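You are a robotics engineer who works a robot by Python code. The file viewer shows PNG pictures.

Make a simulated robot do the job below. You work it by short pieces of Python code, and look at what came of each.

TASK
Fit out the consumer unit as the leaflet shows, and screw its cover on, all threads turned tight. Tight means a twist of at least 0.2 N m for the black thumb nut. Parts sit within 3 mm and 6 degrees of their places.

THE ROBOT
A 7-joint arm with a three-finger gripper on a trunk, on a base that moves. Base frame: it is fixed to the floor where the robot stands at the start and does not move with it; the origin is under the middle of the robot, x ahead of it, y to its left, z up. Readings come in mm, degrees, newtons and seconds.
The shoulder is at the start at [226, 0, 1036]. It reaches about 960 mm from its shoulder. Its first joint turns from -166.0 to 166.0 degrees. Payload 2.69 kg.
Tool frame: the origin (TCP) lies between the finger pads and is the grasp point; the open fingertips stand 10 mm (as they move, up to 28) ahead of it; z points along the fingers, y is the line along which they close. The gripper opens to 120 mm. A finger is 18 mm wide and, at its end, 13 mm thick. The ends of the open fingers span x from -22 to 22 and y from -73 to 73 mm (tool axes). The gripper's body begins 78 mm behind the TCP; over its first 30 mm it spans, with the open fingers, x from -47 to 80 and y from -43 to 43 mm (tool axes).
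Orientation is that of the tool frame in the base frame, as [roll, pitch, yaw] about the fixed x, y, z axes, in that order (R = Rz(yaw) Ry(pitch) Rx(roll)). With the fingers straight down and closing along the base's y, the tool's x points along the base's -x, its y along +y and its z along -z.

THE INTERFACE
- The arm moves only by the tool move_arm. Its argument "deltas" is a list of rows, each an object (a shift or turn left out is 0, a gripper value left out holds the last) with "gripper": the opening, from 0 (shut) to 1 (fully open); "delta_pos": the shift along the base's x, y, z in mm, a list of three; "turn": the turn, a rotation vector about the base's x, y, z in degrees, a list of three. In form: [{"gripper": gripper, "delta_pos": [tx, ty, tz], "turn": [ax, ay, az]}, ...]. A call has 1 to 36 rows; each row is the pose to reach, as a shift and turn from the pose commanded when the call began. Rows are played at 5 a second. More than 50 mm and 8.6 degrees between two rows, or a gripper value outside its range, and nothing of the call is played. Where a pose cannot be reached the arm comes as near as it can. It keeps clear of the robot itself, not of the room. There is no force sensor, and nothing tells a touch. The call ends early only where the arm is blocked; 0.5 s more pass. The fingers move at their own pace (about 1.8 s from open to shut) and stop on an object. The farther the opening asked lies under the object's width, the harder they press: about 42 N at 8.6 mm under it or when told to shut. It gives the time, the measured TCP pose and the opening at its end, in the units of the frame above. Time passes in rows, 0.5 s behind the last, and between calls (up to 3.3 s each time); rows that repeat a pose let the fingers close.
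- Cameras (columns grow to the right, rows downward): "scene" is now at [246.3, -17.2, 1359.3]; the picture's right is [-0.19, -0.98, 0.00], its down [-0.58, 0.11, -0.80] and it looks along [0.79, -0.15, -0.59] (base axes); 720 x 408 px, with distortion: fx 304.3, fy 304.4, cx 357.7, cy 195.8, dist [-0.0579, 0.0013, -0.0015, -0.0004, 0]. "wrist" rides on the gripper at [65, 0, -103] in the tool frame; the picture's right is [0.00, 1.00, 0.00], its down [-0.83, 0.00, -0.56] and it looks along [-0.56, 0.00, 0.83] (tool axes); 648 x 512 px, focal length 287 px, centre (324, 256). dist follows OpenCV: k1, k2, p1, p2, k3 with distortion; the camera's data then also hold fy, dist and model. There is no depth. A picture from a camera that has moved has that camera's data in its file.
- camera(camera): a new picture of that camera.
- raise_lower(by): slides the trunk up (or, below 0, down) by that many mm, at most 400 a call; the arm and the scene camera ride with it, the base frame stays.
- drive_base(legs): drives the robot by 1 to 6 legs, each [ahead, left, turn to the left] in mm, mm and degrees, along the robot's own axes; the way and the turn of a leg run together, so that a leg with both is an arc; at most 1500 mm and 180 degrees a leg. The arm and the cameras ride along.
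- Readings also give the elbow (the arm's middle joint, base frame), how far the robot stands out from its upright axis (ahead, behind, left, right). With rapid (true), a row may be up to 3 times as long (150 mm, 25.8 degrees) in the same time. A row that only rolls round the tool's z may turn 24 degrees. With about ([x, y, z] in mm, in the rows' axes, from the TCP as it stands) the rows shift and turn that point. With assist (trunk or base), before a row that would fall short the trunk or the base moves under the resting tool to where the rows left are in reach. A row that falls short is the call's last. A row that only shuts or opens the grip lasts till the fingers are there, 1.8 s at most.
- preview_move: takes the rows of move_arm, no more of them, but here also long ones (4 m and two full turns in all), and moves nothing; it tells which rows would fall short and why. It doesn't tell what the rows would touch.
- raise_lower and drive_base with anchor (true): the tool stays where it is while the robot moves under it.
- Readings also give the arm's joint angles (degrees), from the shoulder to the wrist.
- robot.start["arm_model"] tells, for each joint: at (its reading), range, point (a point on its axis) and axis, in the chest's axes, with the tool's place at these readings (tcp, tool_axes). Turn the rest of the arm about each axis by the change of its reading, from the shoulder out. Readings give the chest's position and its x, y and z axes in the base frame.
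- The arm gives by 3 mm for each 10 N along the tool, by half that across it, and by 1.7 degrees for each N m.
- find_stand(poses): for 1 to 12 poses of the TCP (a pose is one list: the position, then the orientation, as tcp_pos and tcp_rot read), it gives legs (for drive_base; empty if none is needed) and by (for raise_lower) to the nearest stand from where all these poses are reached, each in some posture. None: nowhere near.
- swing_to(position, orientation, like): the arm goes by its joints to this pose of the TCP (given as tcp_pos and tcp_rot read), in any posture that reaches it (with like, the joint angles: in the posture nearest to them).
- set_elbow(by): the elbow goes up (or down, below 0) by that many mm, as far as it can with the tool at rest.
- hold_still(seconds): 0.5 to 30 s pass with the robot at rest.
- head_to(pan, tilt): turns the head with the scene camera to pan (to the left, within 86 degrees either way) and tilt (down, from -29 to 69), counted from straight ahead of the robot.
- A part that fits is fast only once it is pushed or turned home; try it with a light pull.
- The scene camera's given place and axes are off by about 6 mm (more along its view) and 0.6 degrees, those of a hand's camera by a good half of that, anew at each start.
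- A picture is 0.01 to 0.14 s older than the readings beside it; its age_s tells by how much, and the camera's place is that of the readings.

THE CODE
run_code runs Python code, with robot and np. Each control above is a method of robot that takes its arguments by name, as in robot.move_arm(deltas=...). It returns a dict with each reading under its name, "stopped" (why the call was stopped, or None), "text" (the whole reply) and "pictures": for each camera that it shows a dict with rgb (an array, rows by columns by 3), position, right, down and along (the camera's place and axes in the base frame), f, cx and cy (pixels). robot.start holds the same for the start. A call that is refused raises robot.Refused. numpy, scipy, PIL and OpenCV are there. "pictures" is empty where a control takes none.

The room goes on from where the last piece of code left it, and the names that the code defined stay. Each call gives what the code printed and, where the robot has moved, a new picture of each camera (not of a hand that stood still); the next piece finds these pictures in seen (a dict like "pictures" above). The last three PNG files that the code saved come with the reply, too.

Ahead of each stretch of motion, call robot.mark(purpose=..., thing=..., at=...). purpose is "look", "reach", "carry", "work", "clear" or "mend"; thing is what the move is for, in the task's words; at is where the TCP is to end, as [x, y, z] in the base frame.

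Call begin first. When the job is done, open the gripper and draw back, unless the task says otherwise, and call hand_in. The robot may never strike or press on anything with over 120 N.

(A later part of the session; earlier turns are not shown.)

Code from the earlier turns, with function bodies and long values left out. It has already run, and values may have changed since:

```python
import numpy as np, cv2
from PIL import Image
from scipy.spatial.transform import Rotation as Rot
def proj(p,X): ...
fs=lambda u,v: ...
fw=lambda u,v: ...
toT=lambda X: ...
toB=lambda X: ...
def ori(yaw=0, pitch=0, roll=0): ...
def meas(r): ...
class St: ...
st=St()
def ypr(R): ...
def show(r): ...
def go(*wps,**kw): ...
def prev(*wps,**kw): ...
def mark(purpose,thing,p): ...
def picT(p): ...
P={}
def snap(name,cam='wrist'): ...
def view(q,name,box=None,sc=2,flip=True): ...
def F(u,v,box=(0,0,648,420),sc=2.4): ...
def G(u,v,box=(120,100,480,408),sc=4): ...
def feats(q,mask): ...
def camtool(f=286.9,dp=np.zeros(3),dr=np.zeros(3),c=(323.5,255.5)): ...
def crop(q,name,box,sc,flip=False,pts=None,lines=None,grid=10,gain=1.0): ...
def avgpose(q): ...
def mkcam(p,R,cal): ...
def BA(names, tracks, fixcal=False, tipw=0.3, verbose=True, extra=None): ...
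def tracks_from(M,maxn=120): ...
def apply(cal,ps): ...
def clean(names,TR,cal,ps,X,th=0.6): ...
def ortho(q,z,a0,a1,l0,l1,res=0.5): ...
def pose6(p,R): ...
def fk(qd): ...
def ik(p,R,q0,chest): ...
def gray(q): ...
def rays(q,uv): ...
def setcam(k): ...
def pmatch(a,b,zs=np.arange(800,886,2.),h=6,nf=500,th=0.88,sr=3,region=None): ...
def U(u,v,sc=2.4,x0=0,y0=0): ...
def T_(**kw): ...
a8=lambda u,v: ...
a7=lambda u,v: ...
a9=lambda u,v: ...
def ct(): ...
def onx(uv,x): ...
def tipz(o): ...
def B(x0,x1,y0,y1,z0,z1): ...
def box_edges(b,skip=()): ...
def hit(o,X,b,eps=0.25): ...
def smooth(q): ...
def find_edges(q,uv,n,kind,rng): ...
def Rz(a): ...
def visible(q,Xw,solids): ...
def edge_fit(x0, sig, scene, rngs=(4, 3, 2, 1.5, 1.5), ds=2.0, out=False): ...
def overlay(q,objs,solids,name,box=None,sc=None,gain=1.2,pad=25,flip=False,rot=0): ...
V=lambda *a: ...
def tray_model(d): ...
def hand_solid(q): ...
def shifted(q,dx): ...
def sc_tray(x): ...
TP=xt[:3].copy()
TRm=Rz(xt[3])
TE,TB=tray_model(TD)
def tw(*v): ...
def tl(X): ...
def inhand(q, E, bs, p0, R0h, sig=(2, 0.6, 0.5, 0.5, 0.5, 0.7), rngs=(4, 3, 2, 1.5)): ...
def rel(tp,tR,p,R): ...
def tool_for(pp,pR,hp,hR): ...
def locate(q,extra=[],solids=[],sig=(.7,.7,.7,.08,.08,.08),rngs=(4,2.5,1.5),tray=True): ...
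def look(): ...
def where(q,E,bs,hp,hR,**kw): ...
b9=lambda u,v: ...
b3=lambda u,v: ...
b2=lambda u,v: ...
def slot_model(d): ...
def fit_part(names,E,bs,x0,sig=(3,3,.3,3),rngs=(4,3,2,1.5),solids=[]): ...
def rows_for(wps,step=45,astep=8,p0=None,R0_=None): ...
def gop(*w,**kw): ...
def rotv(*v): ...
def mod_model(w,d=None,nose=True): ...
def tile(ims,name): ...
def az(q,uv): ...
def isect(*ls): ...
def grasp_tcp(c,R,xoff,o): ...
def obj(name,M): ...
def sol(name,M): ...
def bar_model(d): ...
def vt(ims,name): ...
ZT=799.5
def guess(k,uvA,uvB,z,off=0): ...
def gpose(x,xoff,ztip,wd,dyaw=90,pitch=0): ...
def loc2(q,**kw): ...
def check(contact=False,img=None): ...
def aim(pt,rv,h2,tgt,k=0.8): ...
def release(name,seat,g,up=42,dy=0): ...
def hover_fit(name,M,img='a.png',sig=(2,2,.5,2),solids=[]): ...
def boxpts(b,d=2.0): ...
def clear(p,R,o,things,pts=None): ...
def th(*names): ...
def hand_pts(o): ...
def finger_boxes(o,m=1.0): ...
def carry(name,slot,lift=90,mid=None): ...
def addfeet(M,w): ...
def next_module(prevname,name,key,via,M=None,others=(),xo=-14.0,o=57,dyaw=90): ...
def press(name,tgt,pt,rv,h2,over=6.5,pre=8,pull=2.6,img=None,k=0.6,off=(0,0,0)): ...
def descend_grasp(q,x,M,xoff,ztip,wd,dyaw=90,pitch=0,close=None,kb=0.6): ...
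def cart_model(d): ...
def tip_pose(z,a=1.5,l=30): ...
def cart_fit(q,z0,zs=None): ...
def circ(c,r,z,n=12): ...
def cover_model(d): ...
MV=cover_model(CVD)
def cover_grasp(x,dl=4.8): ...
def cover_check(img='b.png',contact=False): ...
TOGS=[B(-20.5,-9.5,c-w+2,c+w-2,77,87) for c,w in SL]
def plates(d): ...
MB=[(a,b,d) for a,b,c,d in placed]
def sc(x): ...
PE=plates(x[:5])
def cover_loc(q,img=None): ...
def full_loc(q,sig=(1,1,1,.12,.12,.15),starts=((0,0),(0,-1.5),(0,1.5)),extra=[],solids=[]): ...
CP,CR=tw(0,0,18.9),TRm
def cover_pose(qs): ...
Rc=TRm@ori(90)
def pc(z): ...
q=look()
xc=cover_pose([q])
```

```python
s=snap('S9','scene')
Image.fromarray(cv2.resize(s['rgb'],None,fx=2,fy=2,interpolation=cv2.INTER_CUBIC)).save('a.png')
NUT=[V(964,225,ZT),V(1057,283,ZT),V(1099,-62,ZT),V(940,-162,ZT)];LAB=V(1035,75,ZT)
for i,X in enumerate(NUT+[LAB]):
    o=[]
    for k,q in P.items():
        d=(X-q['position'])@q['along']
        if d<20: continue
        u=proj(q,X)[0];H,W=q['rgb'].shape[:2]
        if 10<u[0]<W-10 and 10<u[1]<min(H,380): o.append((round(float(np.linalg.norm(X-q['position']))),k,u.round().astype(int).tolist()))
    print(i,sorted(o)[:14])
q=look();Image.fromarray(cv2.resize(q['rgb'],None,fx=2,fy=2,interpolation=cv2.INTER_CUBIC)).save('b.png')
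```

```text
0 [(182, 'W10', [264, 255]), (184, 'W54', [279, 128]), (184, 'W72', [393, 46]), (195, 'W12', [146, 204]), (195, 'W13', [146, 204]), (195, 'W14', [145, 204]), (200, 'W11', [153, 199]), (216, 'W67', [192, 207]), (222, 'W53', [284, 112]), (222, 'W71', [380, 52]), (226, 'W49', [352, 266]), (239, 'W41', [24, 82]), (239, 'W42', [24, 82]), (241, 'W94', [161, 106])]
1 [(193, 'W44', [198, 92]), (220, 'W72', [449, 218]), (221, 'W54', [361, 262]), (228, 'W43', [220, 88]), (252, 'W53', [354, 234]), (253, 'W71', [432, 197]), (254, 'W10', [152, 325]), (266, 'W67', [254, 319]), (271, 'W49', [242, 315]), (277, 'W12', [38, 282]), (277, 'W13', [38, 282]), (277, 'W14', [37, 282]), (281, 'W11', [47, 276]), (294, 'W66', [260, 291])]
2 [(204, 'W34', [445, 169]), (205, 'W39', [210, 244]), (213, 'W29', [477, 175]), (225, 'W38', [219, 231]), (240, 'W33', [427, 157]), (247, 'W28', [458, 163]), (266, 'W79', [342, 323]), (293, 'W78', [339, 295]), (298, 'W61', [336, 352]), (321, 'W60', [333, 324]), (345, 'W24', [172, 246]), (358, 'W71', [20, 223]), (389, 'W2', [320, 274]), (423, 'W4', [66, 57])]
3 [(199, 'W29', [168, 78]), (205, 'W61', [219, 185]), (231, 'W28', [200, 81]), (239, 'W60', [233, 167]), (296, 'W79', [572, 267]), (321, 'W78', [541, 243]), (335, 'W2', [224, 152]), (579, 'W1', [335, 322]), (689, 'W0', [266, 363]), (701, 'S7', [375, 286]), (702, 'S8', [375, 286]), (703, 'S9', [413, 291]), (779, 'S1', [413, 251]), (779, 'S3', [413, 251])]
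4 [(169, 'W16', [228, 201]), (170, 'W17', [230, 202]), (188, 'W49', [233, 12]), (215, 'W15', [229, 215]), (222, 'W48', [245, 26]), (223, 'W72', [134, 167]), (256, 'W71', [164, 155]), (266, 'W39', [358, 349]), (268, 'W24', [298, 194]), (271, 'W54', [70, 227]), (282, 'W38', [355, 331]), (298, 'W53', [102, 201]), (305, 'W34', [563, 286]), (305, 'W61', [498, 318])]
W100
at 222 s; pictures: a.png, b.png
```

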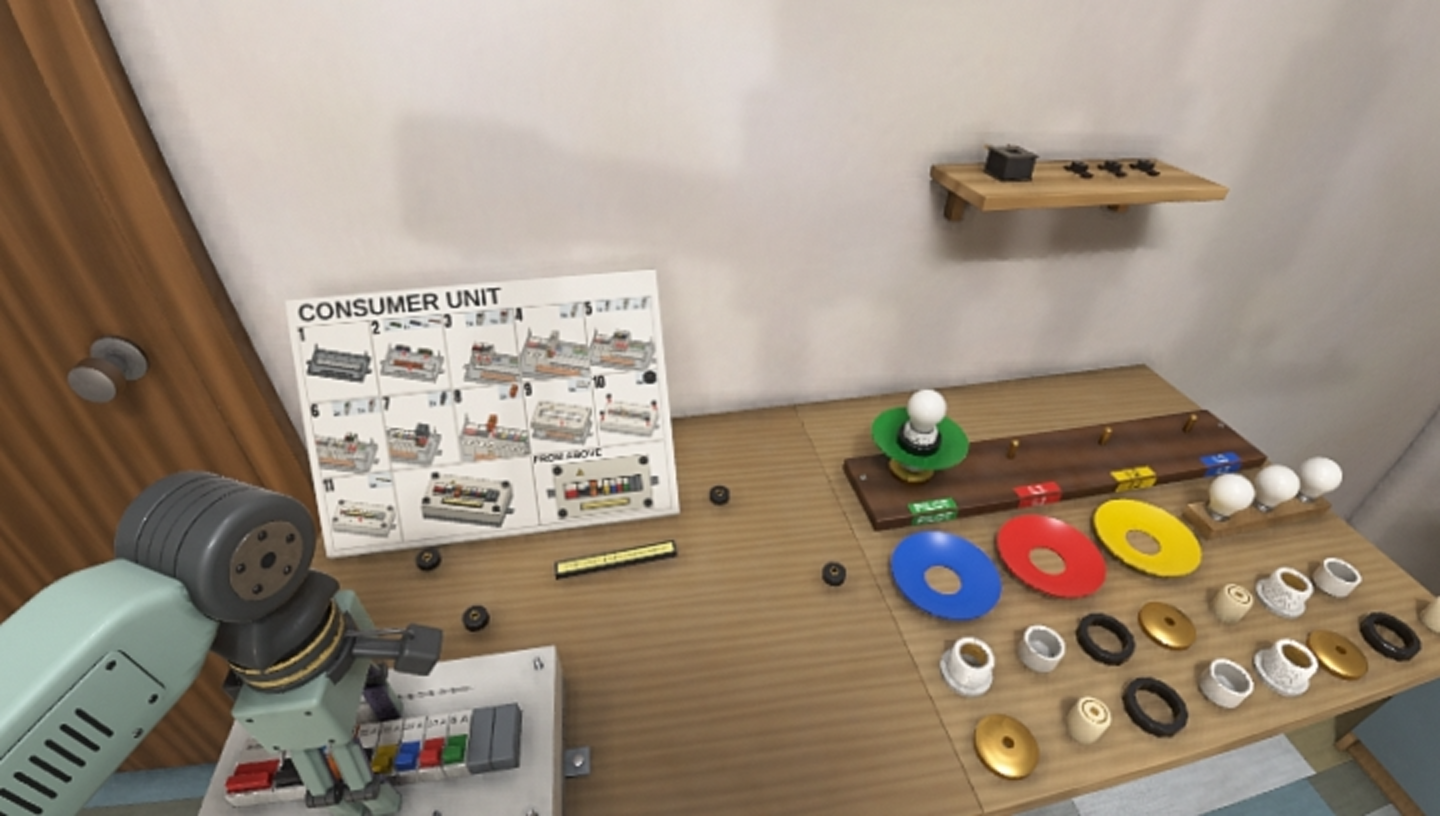

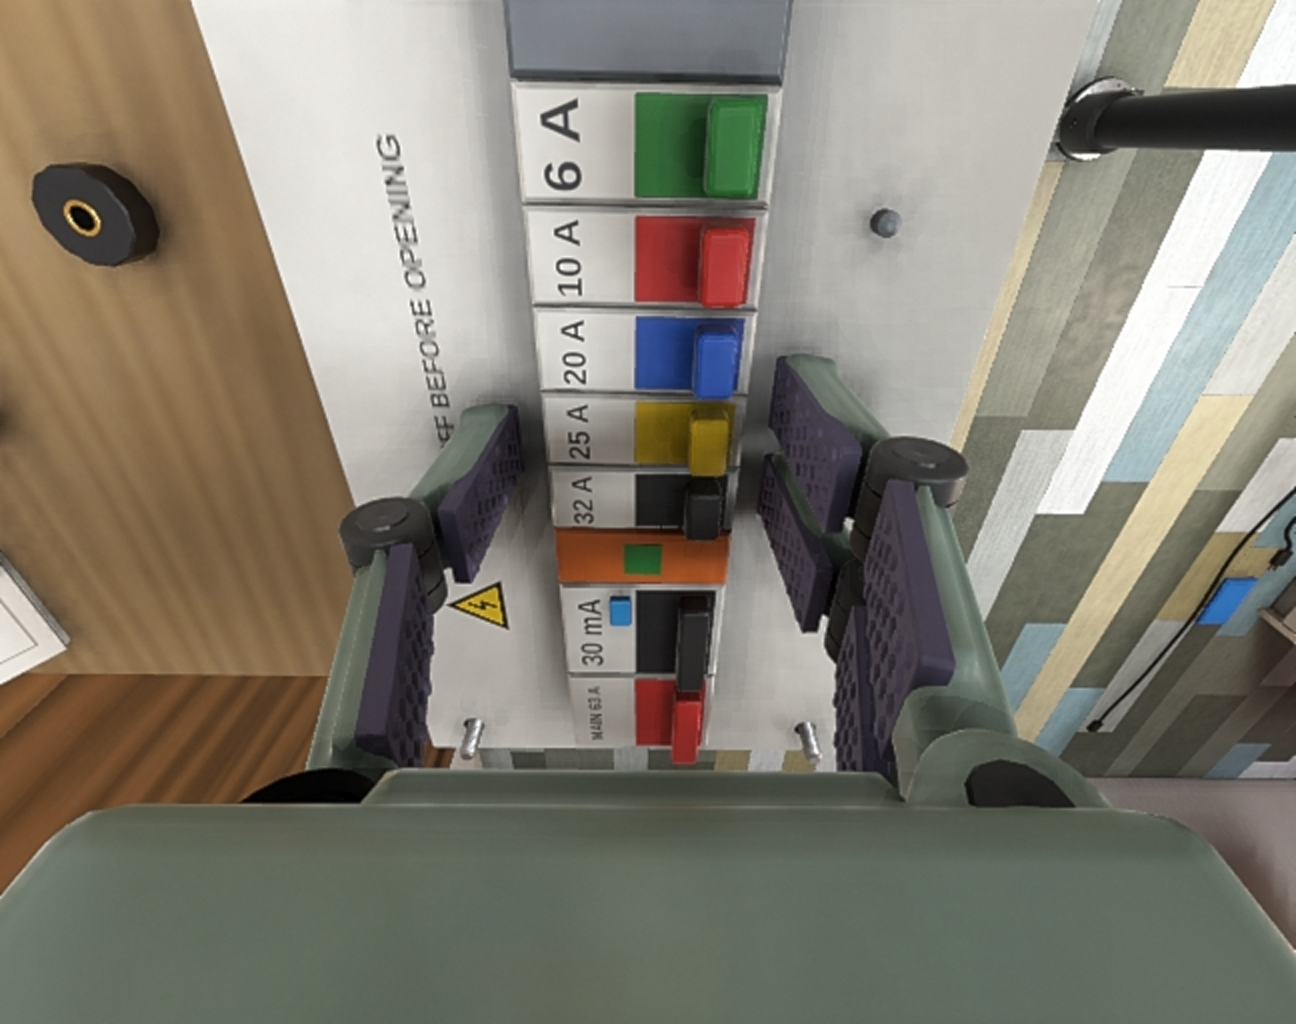

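```python
def around(k,X,r=34,sc=6,gain=1.8,**kw):
    u=proj(P[k],X)[0];im=crop(P[k],None,(u[0]-r,u[1]-r,u[0]+r,u[1]+r),sc,gain=gain,**kw);cv2.putText(im,k,(5,im.shape[0]-8),0,0.6,(255,255,255),2);return im
def rowim(ims):
    H=max(i.shape[0] for i in ims);return np.hstack([np.pad(i,((0,H-i.shape[0]),(0,6),(0,0))) for i in ims])
up6=V(0,0,6)
vt([rowim([around(k,NUT[0]+up6) for k in ['W10','W54','W72','W12']]),rowim([around(k,NUT[0]+up6) for k in ['W100','W67','W49','W94']]),rowim([around(k,NUT[3]+up6) for k in ['W29','W61','W28','W60']])],'a.png')
vt([rowim([around(k,NUT[1]+up6) for k in ['W44','W72','W54','W43']]),rowim([around(k,NUT[2]+up6) for k in ['W34','W39','W29','W38']])],'b.png')
```

```text
at 222 s; pictures: a.png, b.png
```

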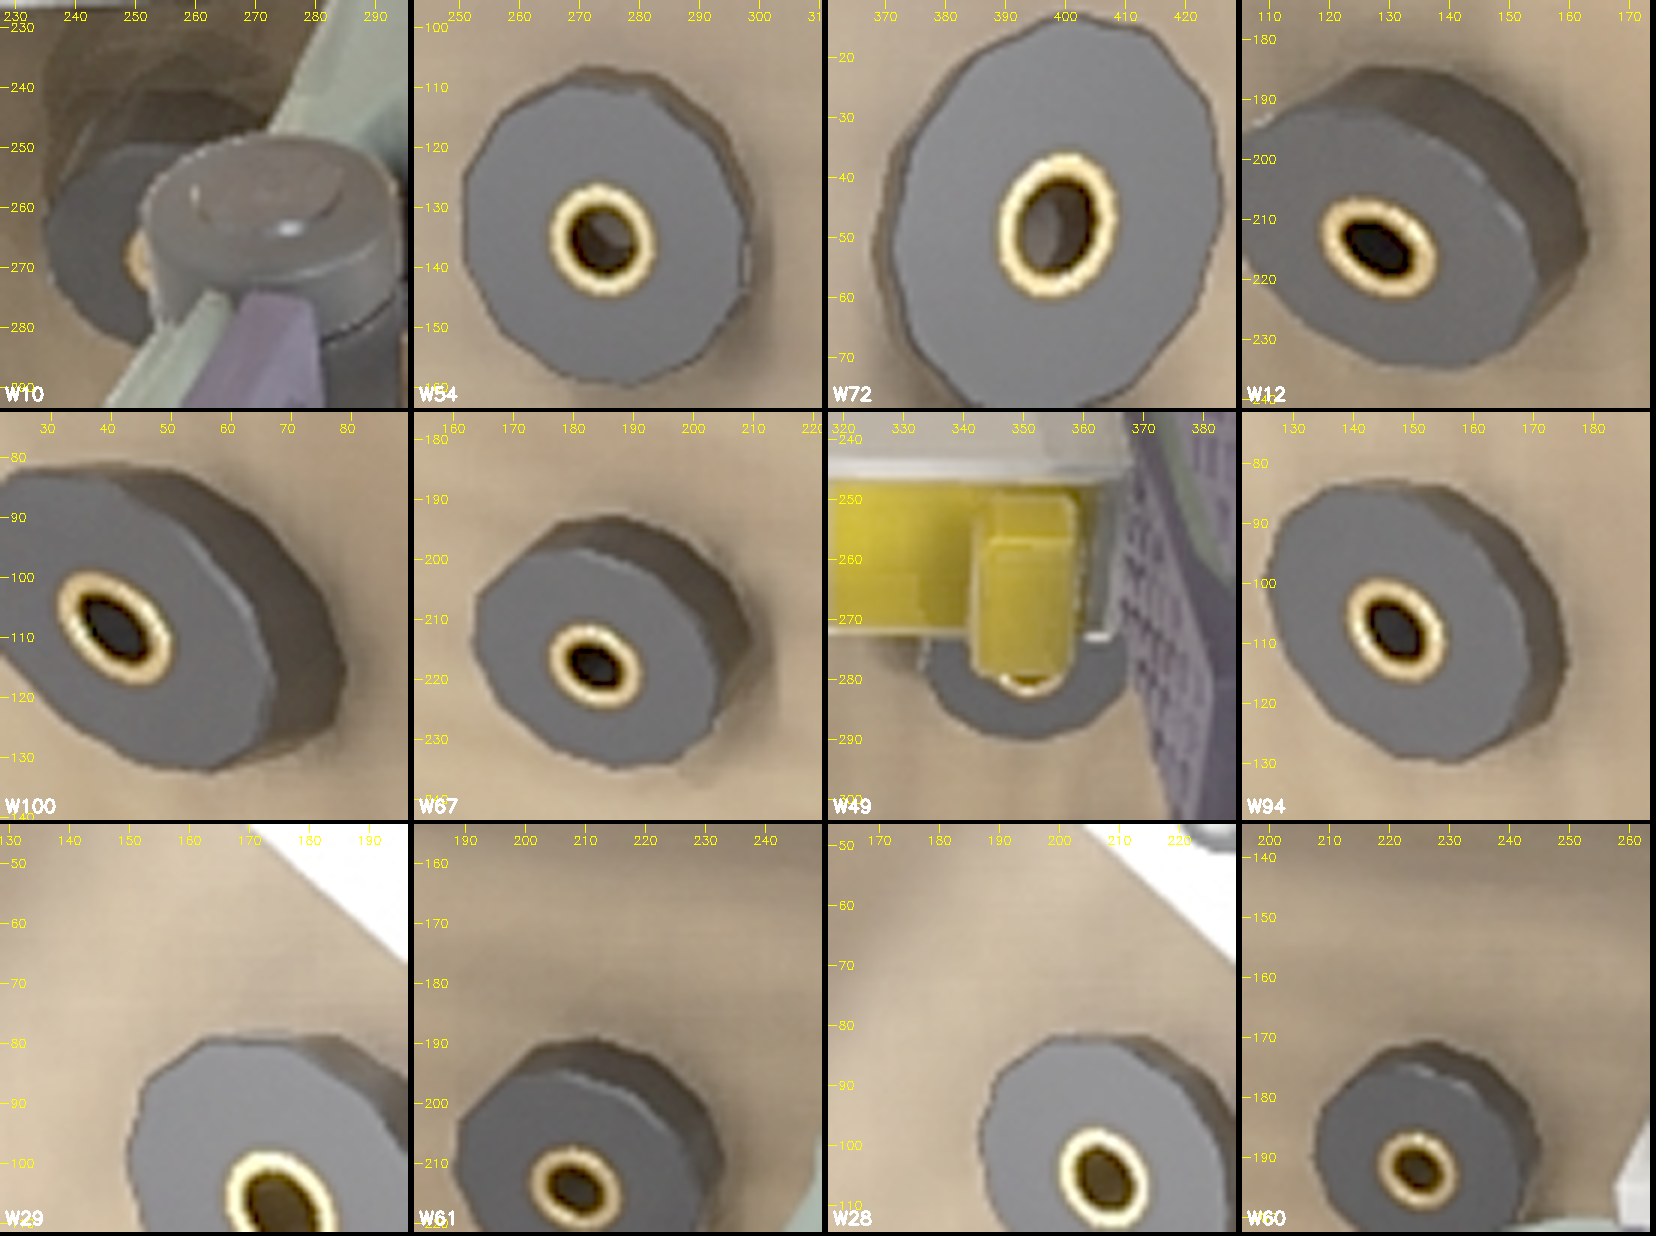

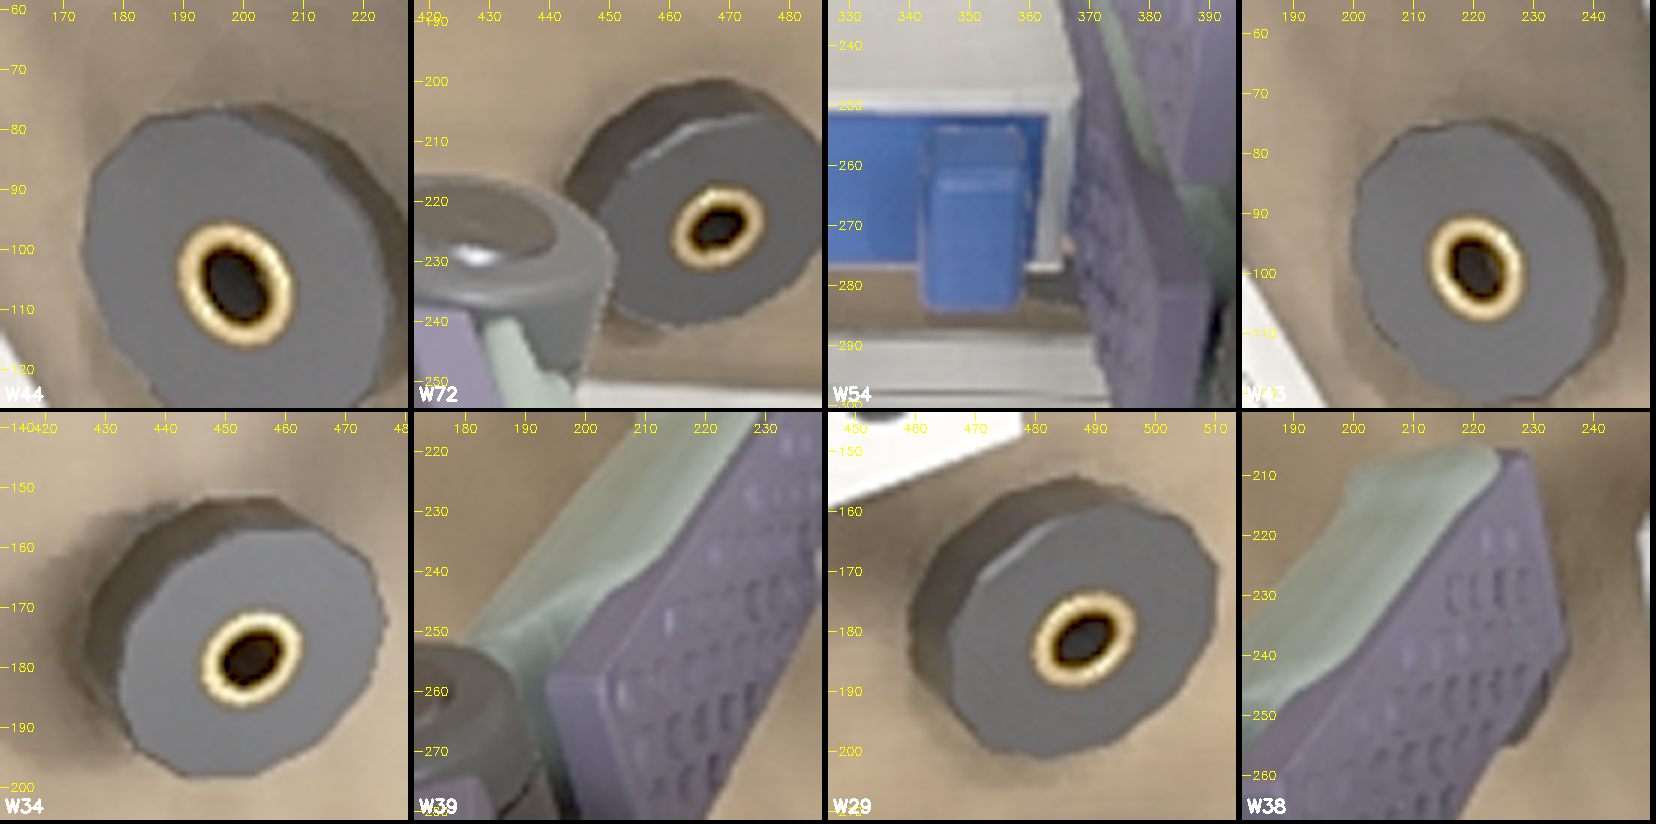

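```python
print(T_(W54=(274,135.3),W72=(398.5,47.7),W12=(128.3,214.5),W100=(41,108.3),W67=(183.5,217.7),W94=(147,107.8)))
print(T_(W44=(198.5,105.8),W72=(468,224.3),W43=(220.3,99.2)))
print(T_(W34=(454.2,178.4),W29=(488,181.2)))
print(T_(W61=(208.2,214.2),W28=(207.3,102.5),W60=(224.5,192.3),W29=(174.5,107.5)))
def nutM(Rc=13.0,H=12.0,rb=4.6,rh=3.0,n=12):
    t=np.arange(n+1)*2*np.pi/n+np.pi/n   # flats face +-x, +-y
    top=np.c_[Rc*np.cos(t),Rc*np.sin(t),np.full(n+1,H)];bot=top*[1,1,0]
    E=[(top[i],top[i+1],'s') for i in range(n)]
    Eb=[(bot[i],bot[i+1],'s') for i in range(n)]
    return E+circ((0,0),rb,H,10)+circ((0,0),rh,H,8),Eb
def nut_edges(q,p,R,**k):
    E,Eb=nutM(**k);o=(q['position']-p)@R
    return E+[e for e in Eb if ((e[0]+e[1])/2)@(o-(e[0]+e[1])/2)*1>0 and ((e[0]+e[1])[:2]/2)@(o[:2]-(e[0]+e[1])[:2]/2)>60]
```

```text
([965.3, 224.53, 814.26], [0.43, 0.12, 0.21, 0.52, 0.8, 0.09])
([1054.79, 289.14, 814.19], [0.08, 0.53, 0.5])
([1098.46, -60.88, 813.59], [0.26, 0.26])
([953.59, -164.17, 816.59], [0.62, 0.84, 0.45, 0.47])
at 222 s; pictures: none, as the robot has not moved
```

```python
def nut_edges(q,p,R,Rc=14,H=14,rb=5,rh=3.3,n=12,bottom=True):
    t=np.arange(n+1)*2*np.pi/n+np.pi/n
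    top=np.c_[Rc*np.cos(t),Rc*np.sin(t),np.full(n+1,H)];bot=top*[1,1,0]
    E=[(top[i],top[i+1],'s') for i in range(n)]+circ((0,0),rb,H,10)+circ((0,0),rh,H,8)
    return E
NUT=[V(965.3,224.5,ZT),V(1054.8,289.1,ZT),V(1098.5,-60.9,ZT),V(953.6,-164.2,ZT)]
views=[['W54','W72','W12','W100','W67','W94'],['W44','W72','W43'],['W34','W29'],['W61','W28','W60','W29']]
# per-view 2D fit of the top face (position free per view), to get size and yaw
res=[]
for i in range(4):
  for k in views[i]:
    q=P[k];best=None
    for y0 in (0,10,20):
        def sc(x): 
            p=V(x[0],x[1],ZT);R=Rz(x[2]);return [(q,[(p,R,nut_edges(q,p,R,x[3],14.2,x[4],x[5]))],[hand_solid(q)])]
        x=edge_fit([NUT[i][0],NUT[i][1],y0,14.5,5,3.3],[2,2,10,2,1,1],sc,rngs=(3,2,1.5,1.2),ds=1.0)
        if best is None or edge_fit.info[1]<best[1][1]: best=(x,edge_fit.info)
    x=best[0];x[2]%=30;print(i,k,x.round(2).tolist(),best[1]);res.append((i,k,x))
```

```text
0 W54 [965.03, 224.84, 24.72, 13.82, 4.1, 3.91] (68, 0.34)
0 W72 [965.59, 224.75, 24.67, 13.36, 4.54, 3.43] (72, 0.16)
0 W12 [965.36, 224.55, 25.34, 13.21, 4.18, 2.81] (70, 0.11)
0 W100 [965.98, 224.55, 25.06, 13.27, 4.05, 3.95] (69, 0.16)
0 W67 [964.9, 225.47, 25.54, 13.07, 4.63, 3.16] (74, 0.21)
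0 W94 [965.28, 224.61, 24.56, 13.25, 4.58, 3.23] (70, 0.16)
1 W44 [1054.83, 289.42, 15.59, 13.26, 4.59, 3.33] (63, 0.13)
1 W72 [1054.22, 289.03, 14.8, 13.28, 4.11, 3.17] (51, 0.15)
1 W43 [1054.08, 289.35, 22.98, 14.39, 4.08, 3.81] (51, 0.38)
2 W34 [1098.47, -60.52, 4.9, 12.95, 4.61, 3.25] (78, 0.15)
2 W29 [1098.04, -61.33, 5.99, 13.26, 4.58, 3.2] (73, 0.17)
3 W61 [954.46, -165.15, 15.03, 13.26, 4.3, 3.66] (73, 0.11)
3 W28 [954.4, -164.94, 14.33, 13.72, 3.96, 3.92] (48, 0.19)
3 W60 [953.57, -163.03, 13.92, 15.18, 5.08, 3.88] (52, 0.19)
3 W29 [953.99, -165.2, 17.64, 13.51, 4.03, 3.94] (53, 0.18)
at 222 s; pictures: none, as the robot has not moved
```

```python
STUD={'FR':(62,-121),'FL':(62,121),'NR':(-62,-121),'NL':(-62,121)}
def best_views(X,n=10,filt=lambda k:True):
    o=[]
    for k,q in P.items():
        if not k.startswith('W') or not filt(k): continue
        d=(X-q['position'])@q['along']
        if d<20: continue
        u=proj(q,X)[0]
        if 10<u[0]<638 and 10<u[1]<380:
            if 'pose' in q and not visible(q,X[None],[hand_solid(q)])[0]: continue
            o.append((round(float(np.linalg.norm(X-q['position']))),k,u.round().astype(int).tolist()))
    return sorted(o)[:n]
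rows_=[]
for nm,(x,y) in STUD.items():
    bv=best_views(tw(x,y,68),4);print(nm,bv)
    rows_.append(rowim([around(k,tw(x,y,66),r=25,sc=6,gain=1.2) for _,k,_ in bv]))
vt(rows_,'a.png')
print(best_views(V(1130,200,880),12));print(best_views(V(1120,60,860),12));print(best_views(V(1120,370,860),12))
```

```text
FR [(98, 'W10', [537, 135]), (141, 'W58', [136, 17]), (141, 'W59', [136, 17]), (141, 'W64', [156, 74])]
FL [(151, 'W67', [568, 175]), (180, 'W66', [511, 155]), (213, 'W43', [612, 161]), (236, 'W97', [307, 352])]
NR [(139, 'W58', [505, 17]), (139, 'W59', [505, 17]), (140, 'W64', [488, 78]), (141, 'W65', [488, 77])]
NL [(218, 'W89', [371, 342]), (229, 'W88', [363, 327]), (753, 'W0', [560, 380])]
[(203, 'W49', [32, 311]), (211, 'W71', [325, 333]), (223, 'W48', [81, 275]), (281, 'W4', [335, 136]), (329, 'W3', [320, 320])]
[(211, 'W15', [24, 245]), (230, 'W72', [97, 333]), (253, 'W71', [135, 295]), (282, 'W24', [283, 305]), (292, 'W54', [39, 377]), (309, 'W53', [75, 330]), (321, 'W4', [182, 112]), (365, 'W3', [199, 300]), (377, 'W2', [420, 319])]
[(193, 'W44', [153, 309]), (262, 'W72', [584, 353]), (282, 'W71', [548, 311]), (343, 'W4', [522, 114]), (386, 'W8', [93, 350]), (389, 'W24', [607, 309])]
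at 222 s; pictures: a.png
```

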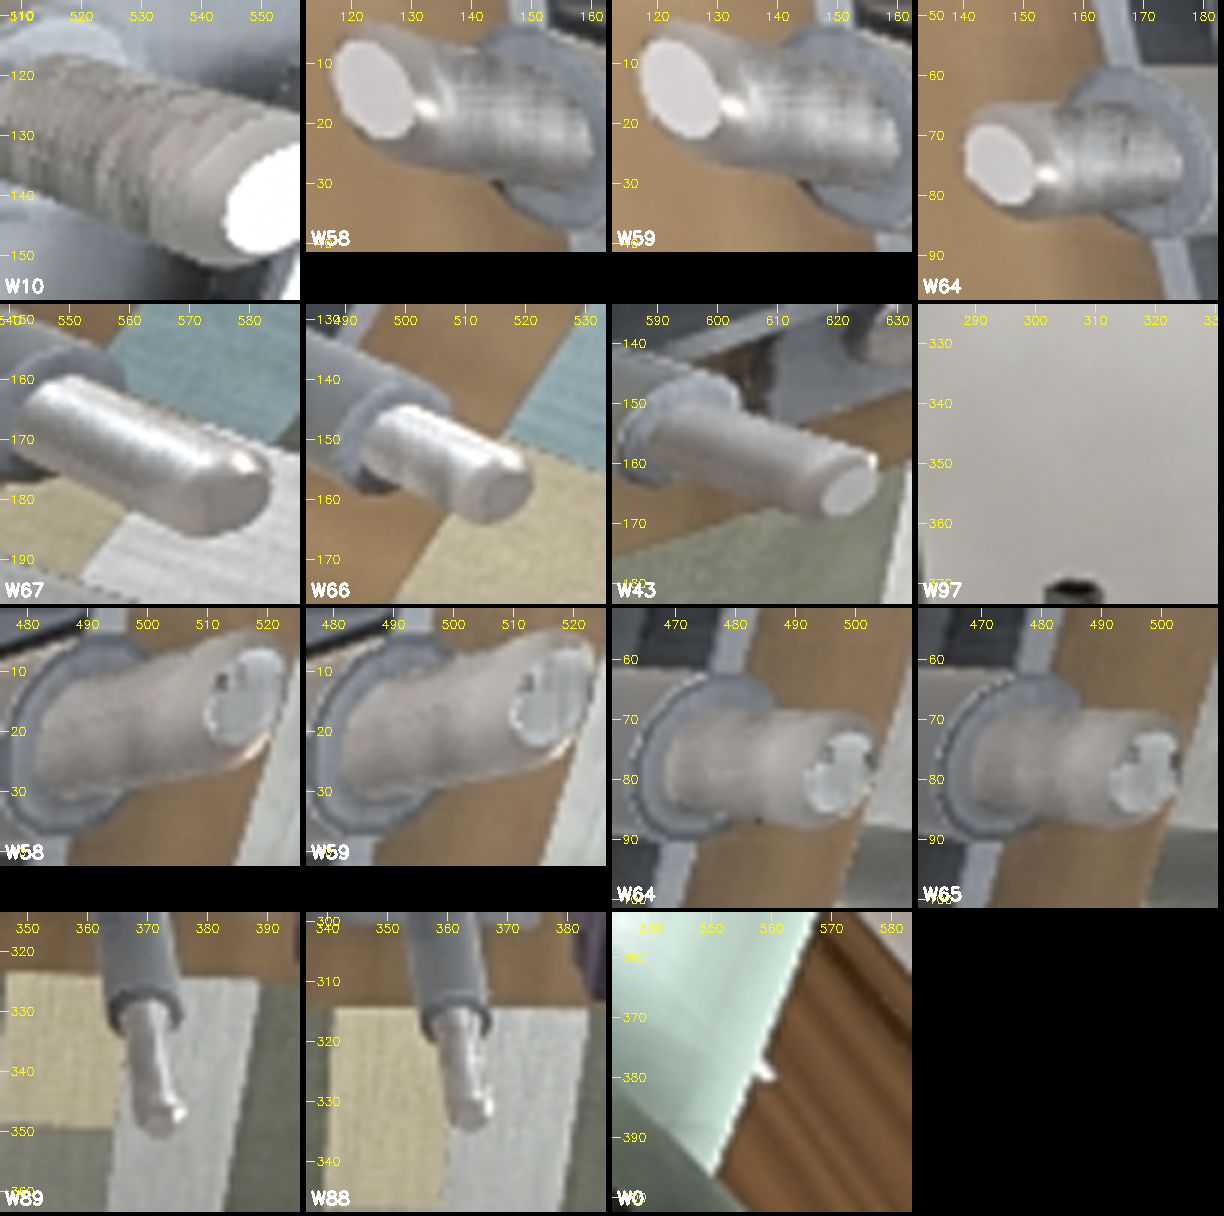

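```python
def leaf(k,l0,l1,s0,s1,ppm=4):
    o=V(1083,0,800);u=V(1231-1083,0,1064-800);u/=np.linalg.norm(u)
    ls=np.arange(l0,l1,-1/ppm);ss=np.arange(s1,s0,-1/ppm)
    X=o+ls[None,:,None]*V(0,1,0)+ss[:,None,None]*u
    uv=proj(P[k],X.reshape(-1,3)).reshape(len(ss),len(ls),2).astype(np.float32)
    im=cv2.remap(np.ascontiguousarray(P[k]['rgb']),uv[...,0],uv[...,1],cv2.INTER_CUBIC);cv2.putText(im,k,(5,20),0,0.6,(255,0,0),2);return im
vt([leaf('W4',410,-10,0,200,4)],'a.png')
vt([rowim([leaf('W71',180,-10,0,110,5),leaf('W72',180,-10,0,110,5)]),rowim([leaf('W44',410,220,0,110,5),leaf('W71',330,140,0,110,5)])],'b.png')
vt([rowim([around(k,V(1035,75,ZT+4),r=130,sc=3,gain=1.3) for k in ['W16','W15']]),rowim([around(k,V(1035,75,ZT+4),r=130,sc=3,gain=1.3) for k in ['W72','W24']])],'c.png')
```

```text
at 222 s; pictures: a.png, b.png, c.png
```

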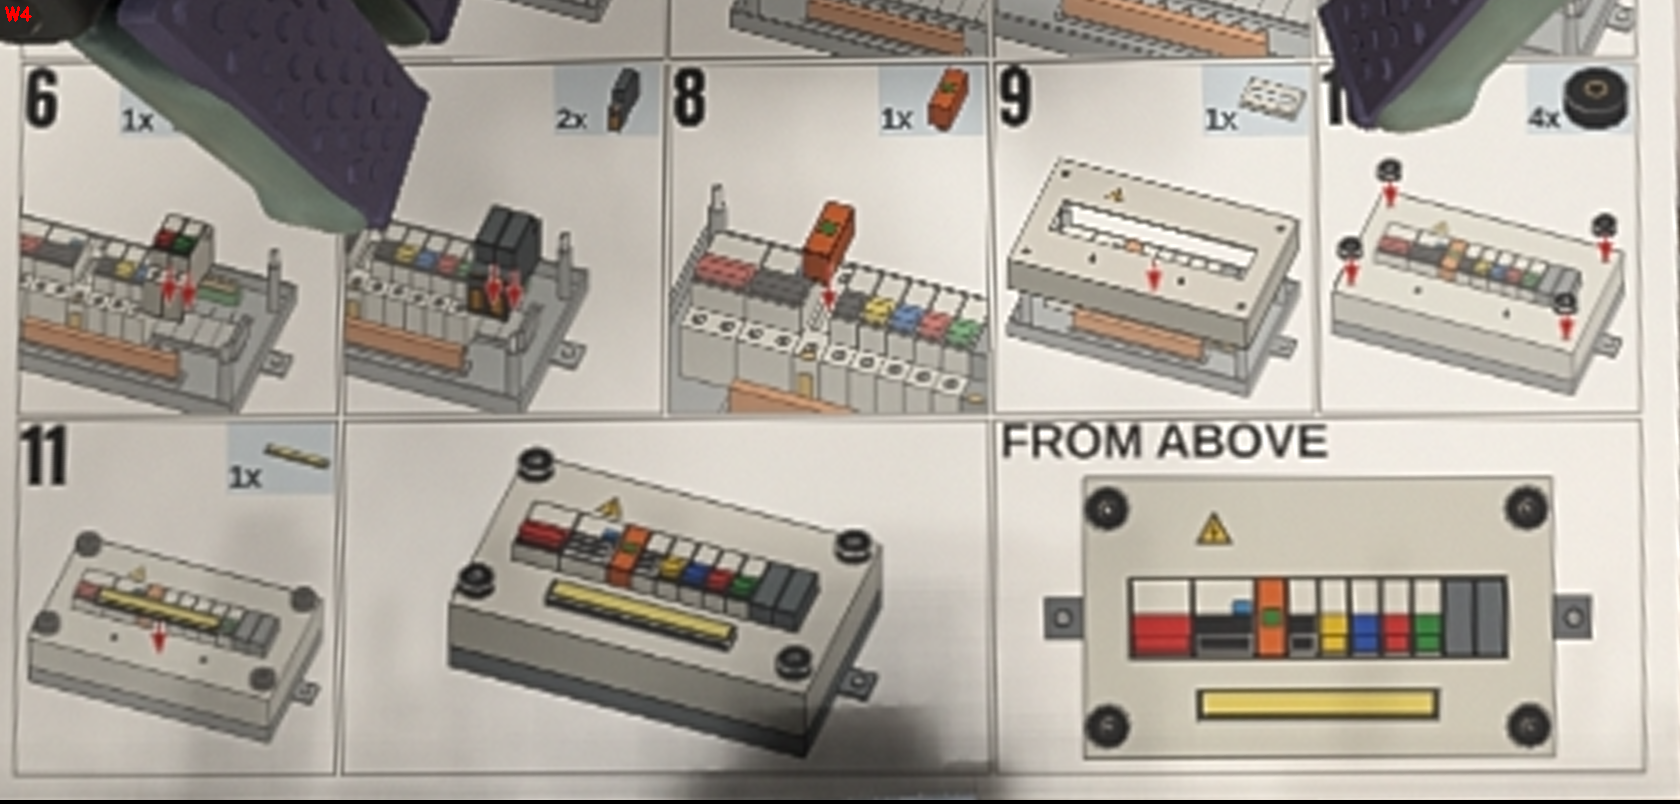

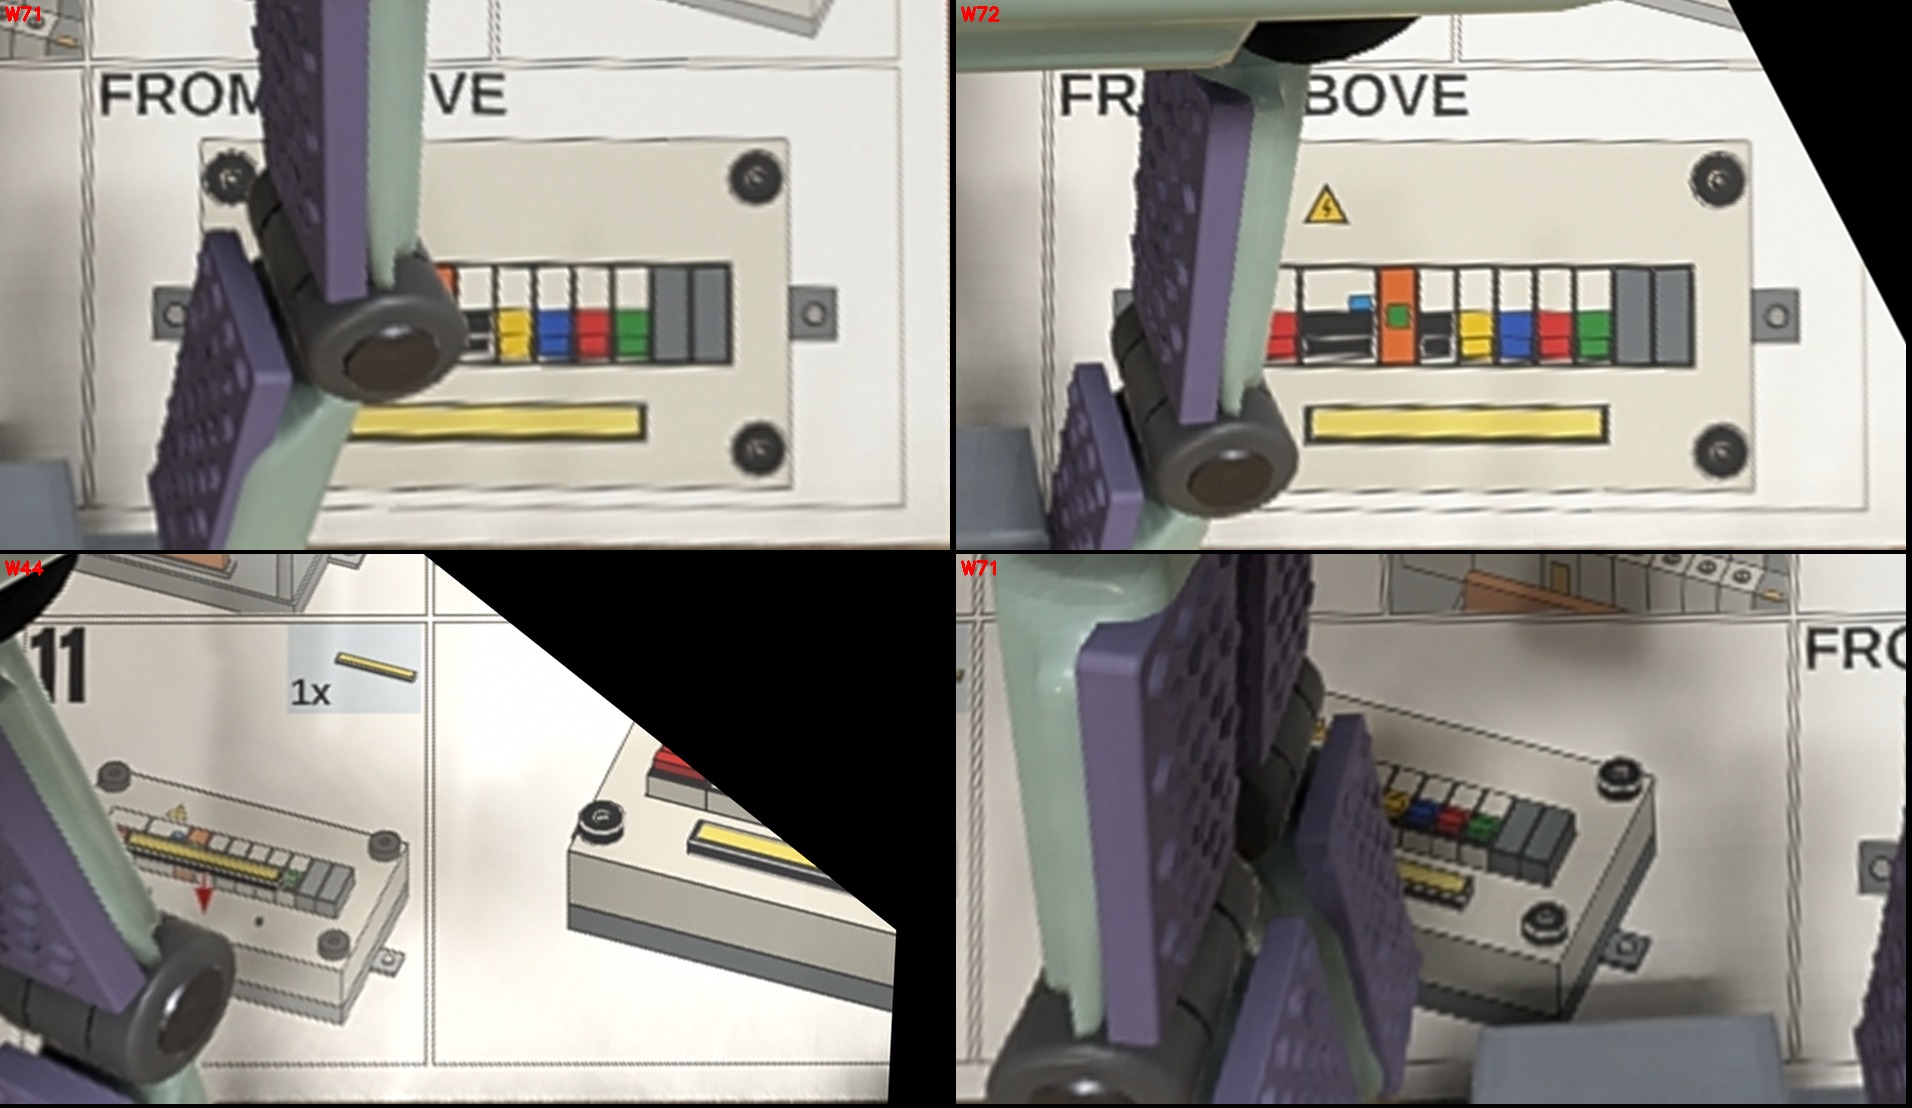

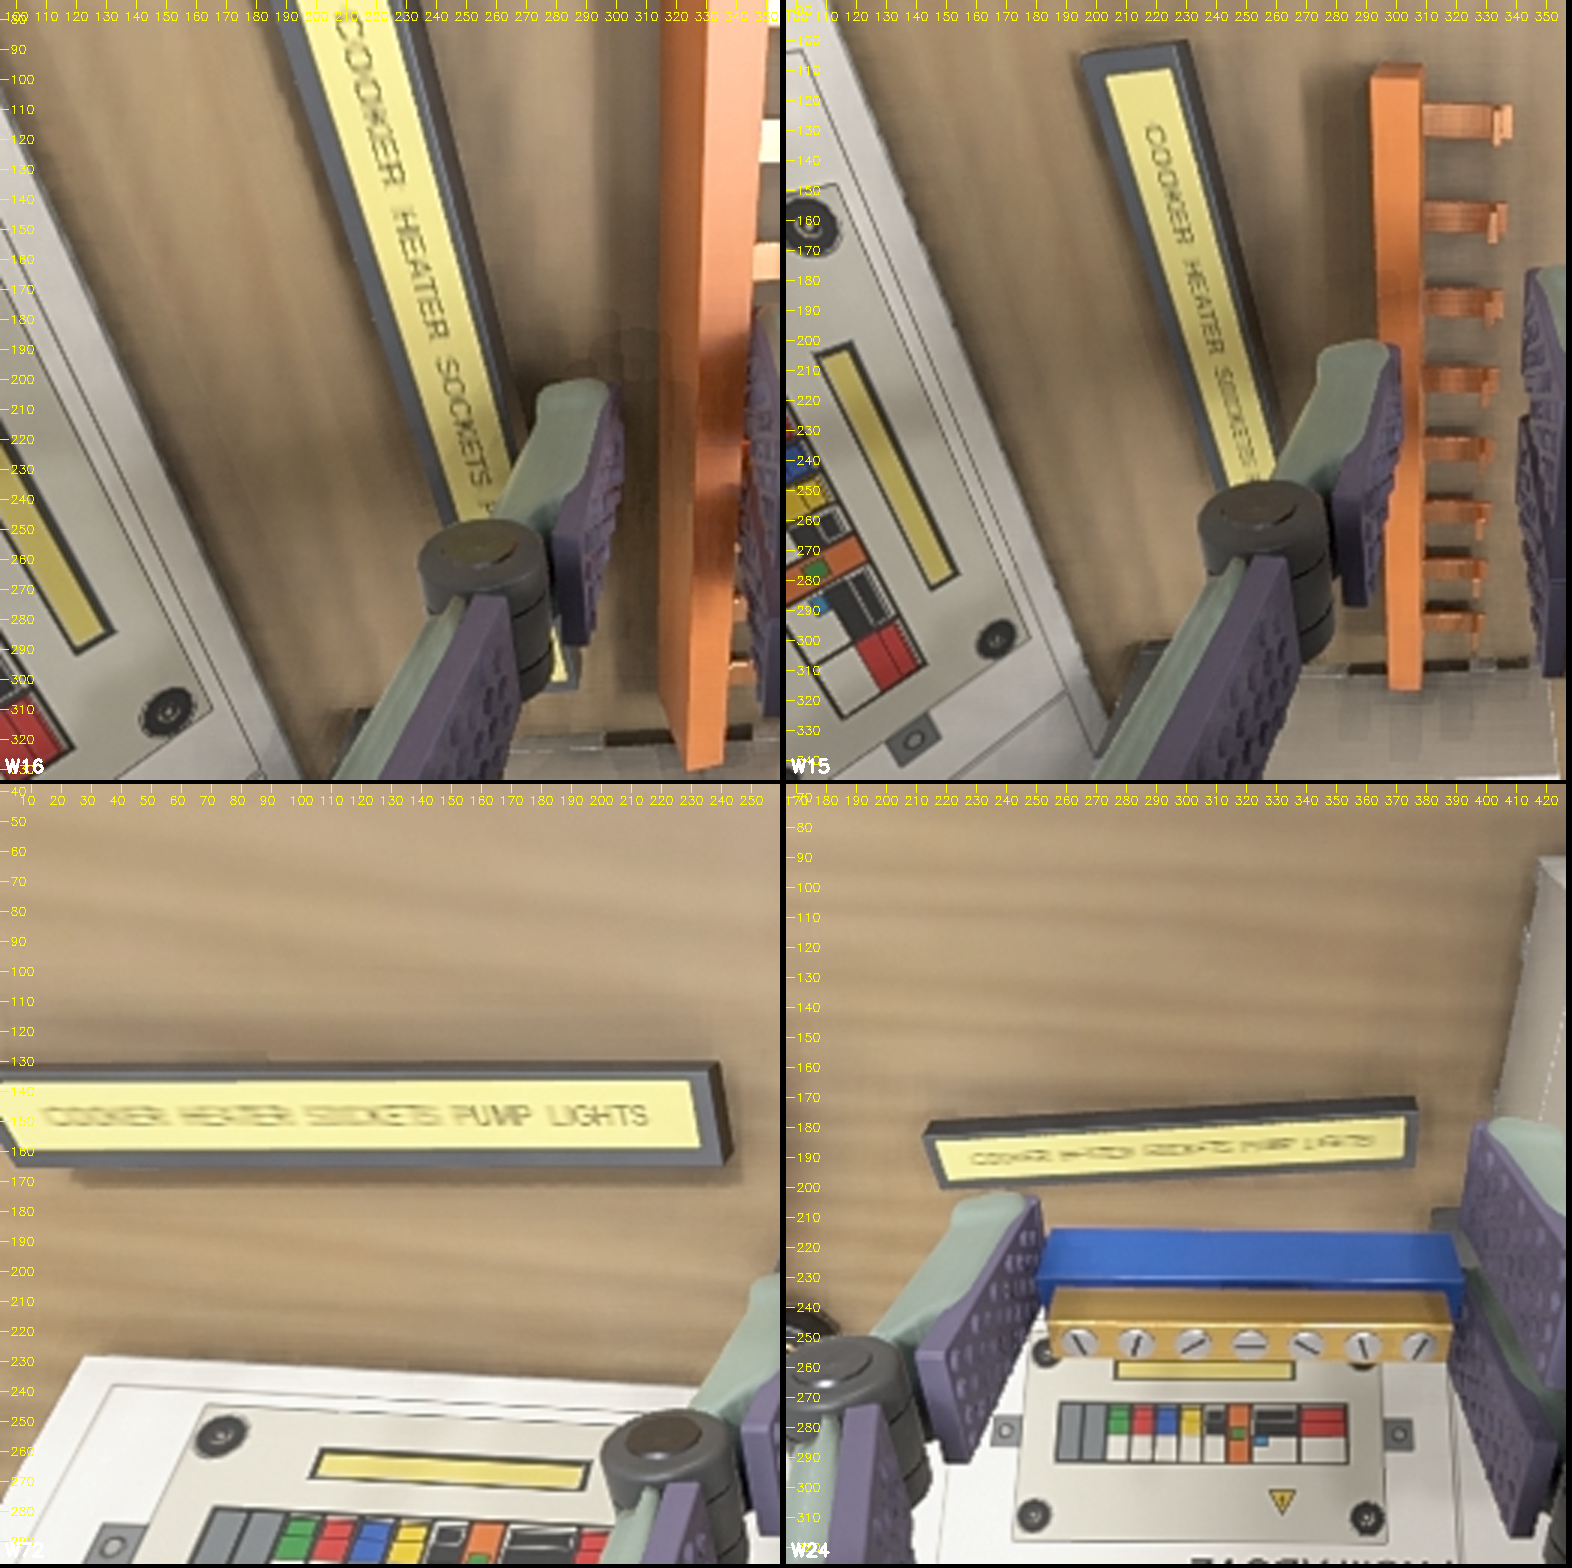

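```python
NUTS={0:V(965.3,224.6,ZT,24.9),1:V(1054.6,289.3,ZT,15.2),2:V(1098.3,-60.9,ZT,5.4),3:V(954.3,-165.0,ZT,15.0)} if 0 else {0:np.array([965.3,224.6,ZT,24.9]),1:np.array([1054.6,289.3,ZT,15.2]),2:np.array([1098.3,-60.9,ZT,5.4]),3:np.array([954.3,-165.0,ZT,15.0])}
NH=14.2;NR_=13.2
def nutE(H=NH,Rc=NR_,n=12):
    t=np.arange(n+1)*2*np.pi/n+np.pi/n
    top=np.c_[Rc*np.cos(t),Rc*np.sin(t),np.full(n+1,H)]
    return [(top[i],top[i+1],'s') for i in range(n)]+circ((0,0),4.58,H,10)+circ((0,0),3.22,H,8)
NE=nutE()
st.yaw=ypr(st.R)[0];print(ypr(st.R),st.r['joint angles'])
def roll_wp(p,yaw,y0,**k): return dict(p=np.array(p,float),R=ori(yaw),via=[0,0,yaw-y0],astep=23.5,**k)
x=NUTS[0];yg=x[3]+180
g=V(x[0],x[1],ZT+4+tipz(25.6))
w=[dict(p=V(805.4,266.8,926),R=ori(90)),roll_wp((915,238,926),170,90,g=42),roll_wp(g+[0,0,42],yg,170)]
prev(*w)
J=np.array(st.r['joint angles']);ch=toT(st.r['chest']) if 'chest' in st.r else None
print([k for k in st.r.keys()])
```

```text
[90.1 -0.   0. ] [-107.1, 98.4, 78.1, 132.8, 75.7, 92.9, 62.9]
8 every row is in reach
['stopped', 'text', 'time', 'tcp_pos', 'tcp_rot', 'opening', 'joint angles', 'elbow', "joints allow a turn about the tool's z of", 'trunk travel left (down, up)', 'robot x, y, heading', 'stands out', 'chest position', 'chest axes', 'head pan, tilt', 'pictures']
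at 222 s; pictures: scene, wrist
```

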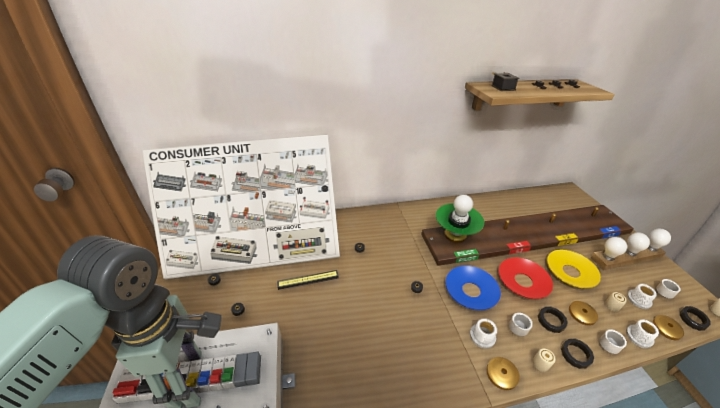

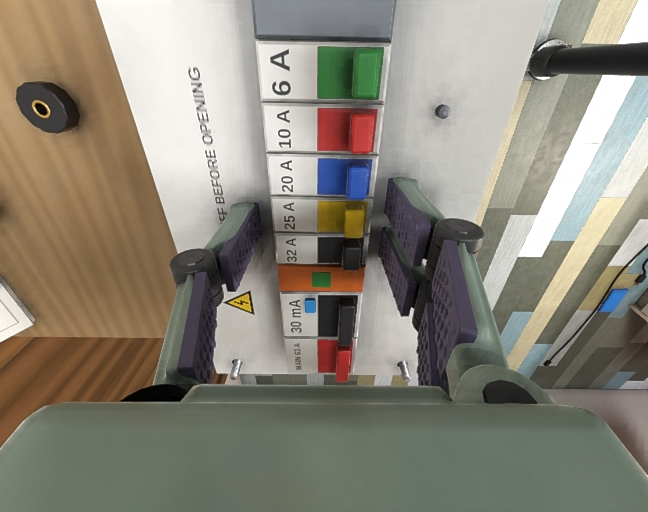

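```python
mark('clear','cover',V(805.4,266.8,936))
w=[dict(p=V(805.4,266.8,936),R=ori(90),step=30)]
w2=[roll_wp((915,238,926),160,90),roll_wp(g+[0,0,42],yg,160,g=42,n=3)]
mark('reach','black thumb nut',g)
try:
    r=gop(*(w+w2))
except robot.Refused as e:
    print('refused',e)
else:
    st.yaw=yg;print(r["joints allow a turn about the tool's z of"],r['trunk travel left (down, up)'])
    q=look()
    def nut_fit(q,x0,sig=(2,2,10),z=ZT,solids=[],img='a.png'):
        best=None
        for dy in (0,-9,9):
            def sc(x): return [(q,[(V(x[0],x[1],z),Rz(x[2]),NE)],[hand_solid(q)]+solids)]
            x=edge_fit([x0[0],x0[1],x0[3]+dy],sig,sc,rngs=(4,3,2,1.5,1.2),ds=1.0)
            if best is None or edge_fit.info[1]<best[1][1]: best=(x,edge_fit.info,sc(x)[0])
        x=best[0];x[2]=x0[3]+(x[2]-x0[3]+15)%30-15;print('nut',x.round(2).tolist(),best[1])
        if img: overlay(*best[2],img,pad=50,sc=5,gain=1.5)
        return np.array([x[0],x[1],z,x[2]]),best[1]
    xn,inf=nut_fit(q,NUTS[0]);print(q['pose'][0]-st.p)
```

```text
refused row 3 steps farther than a row can; nothing moved
at 222 s; pictures: scene, wrist
```

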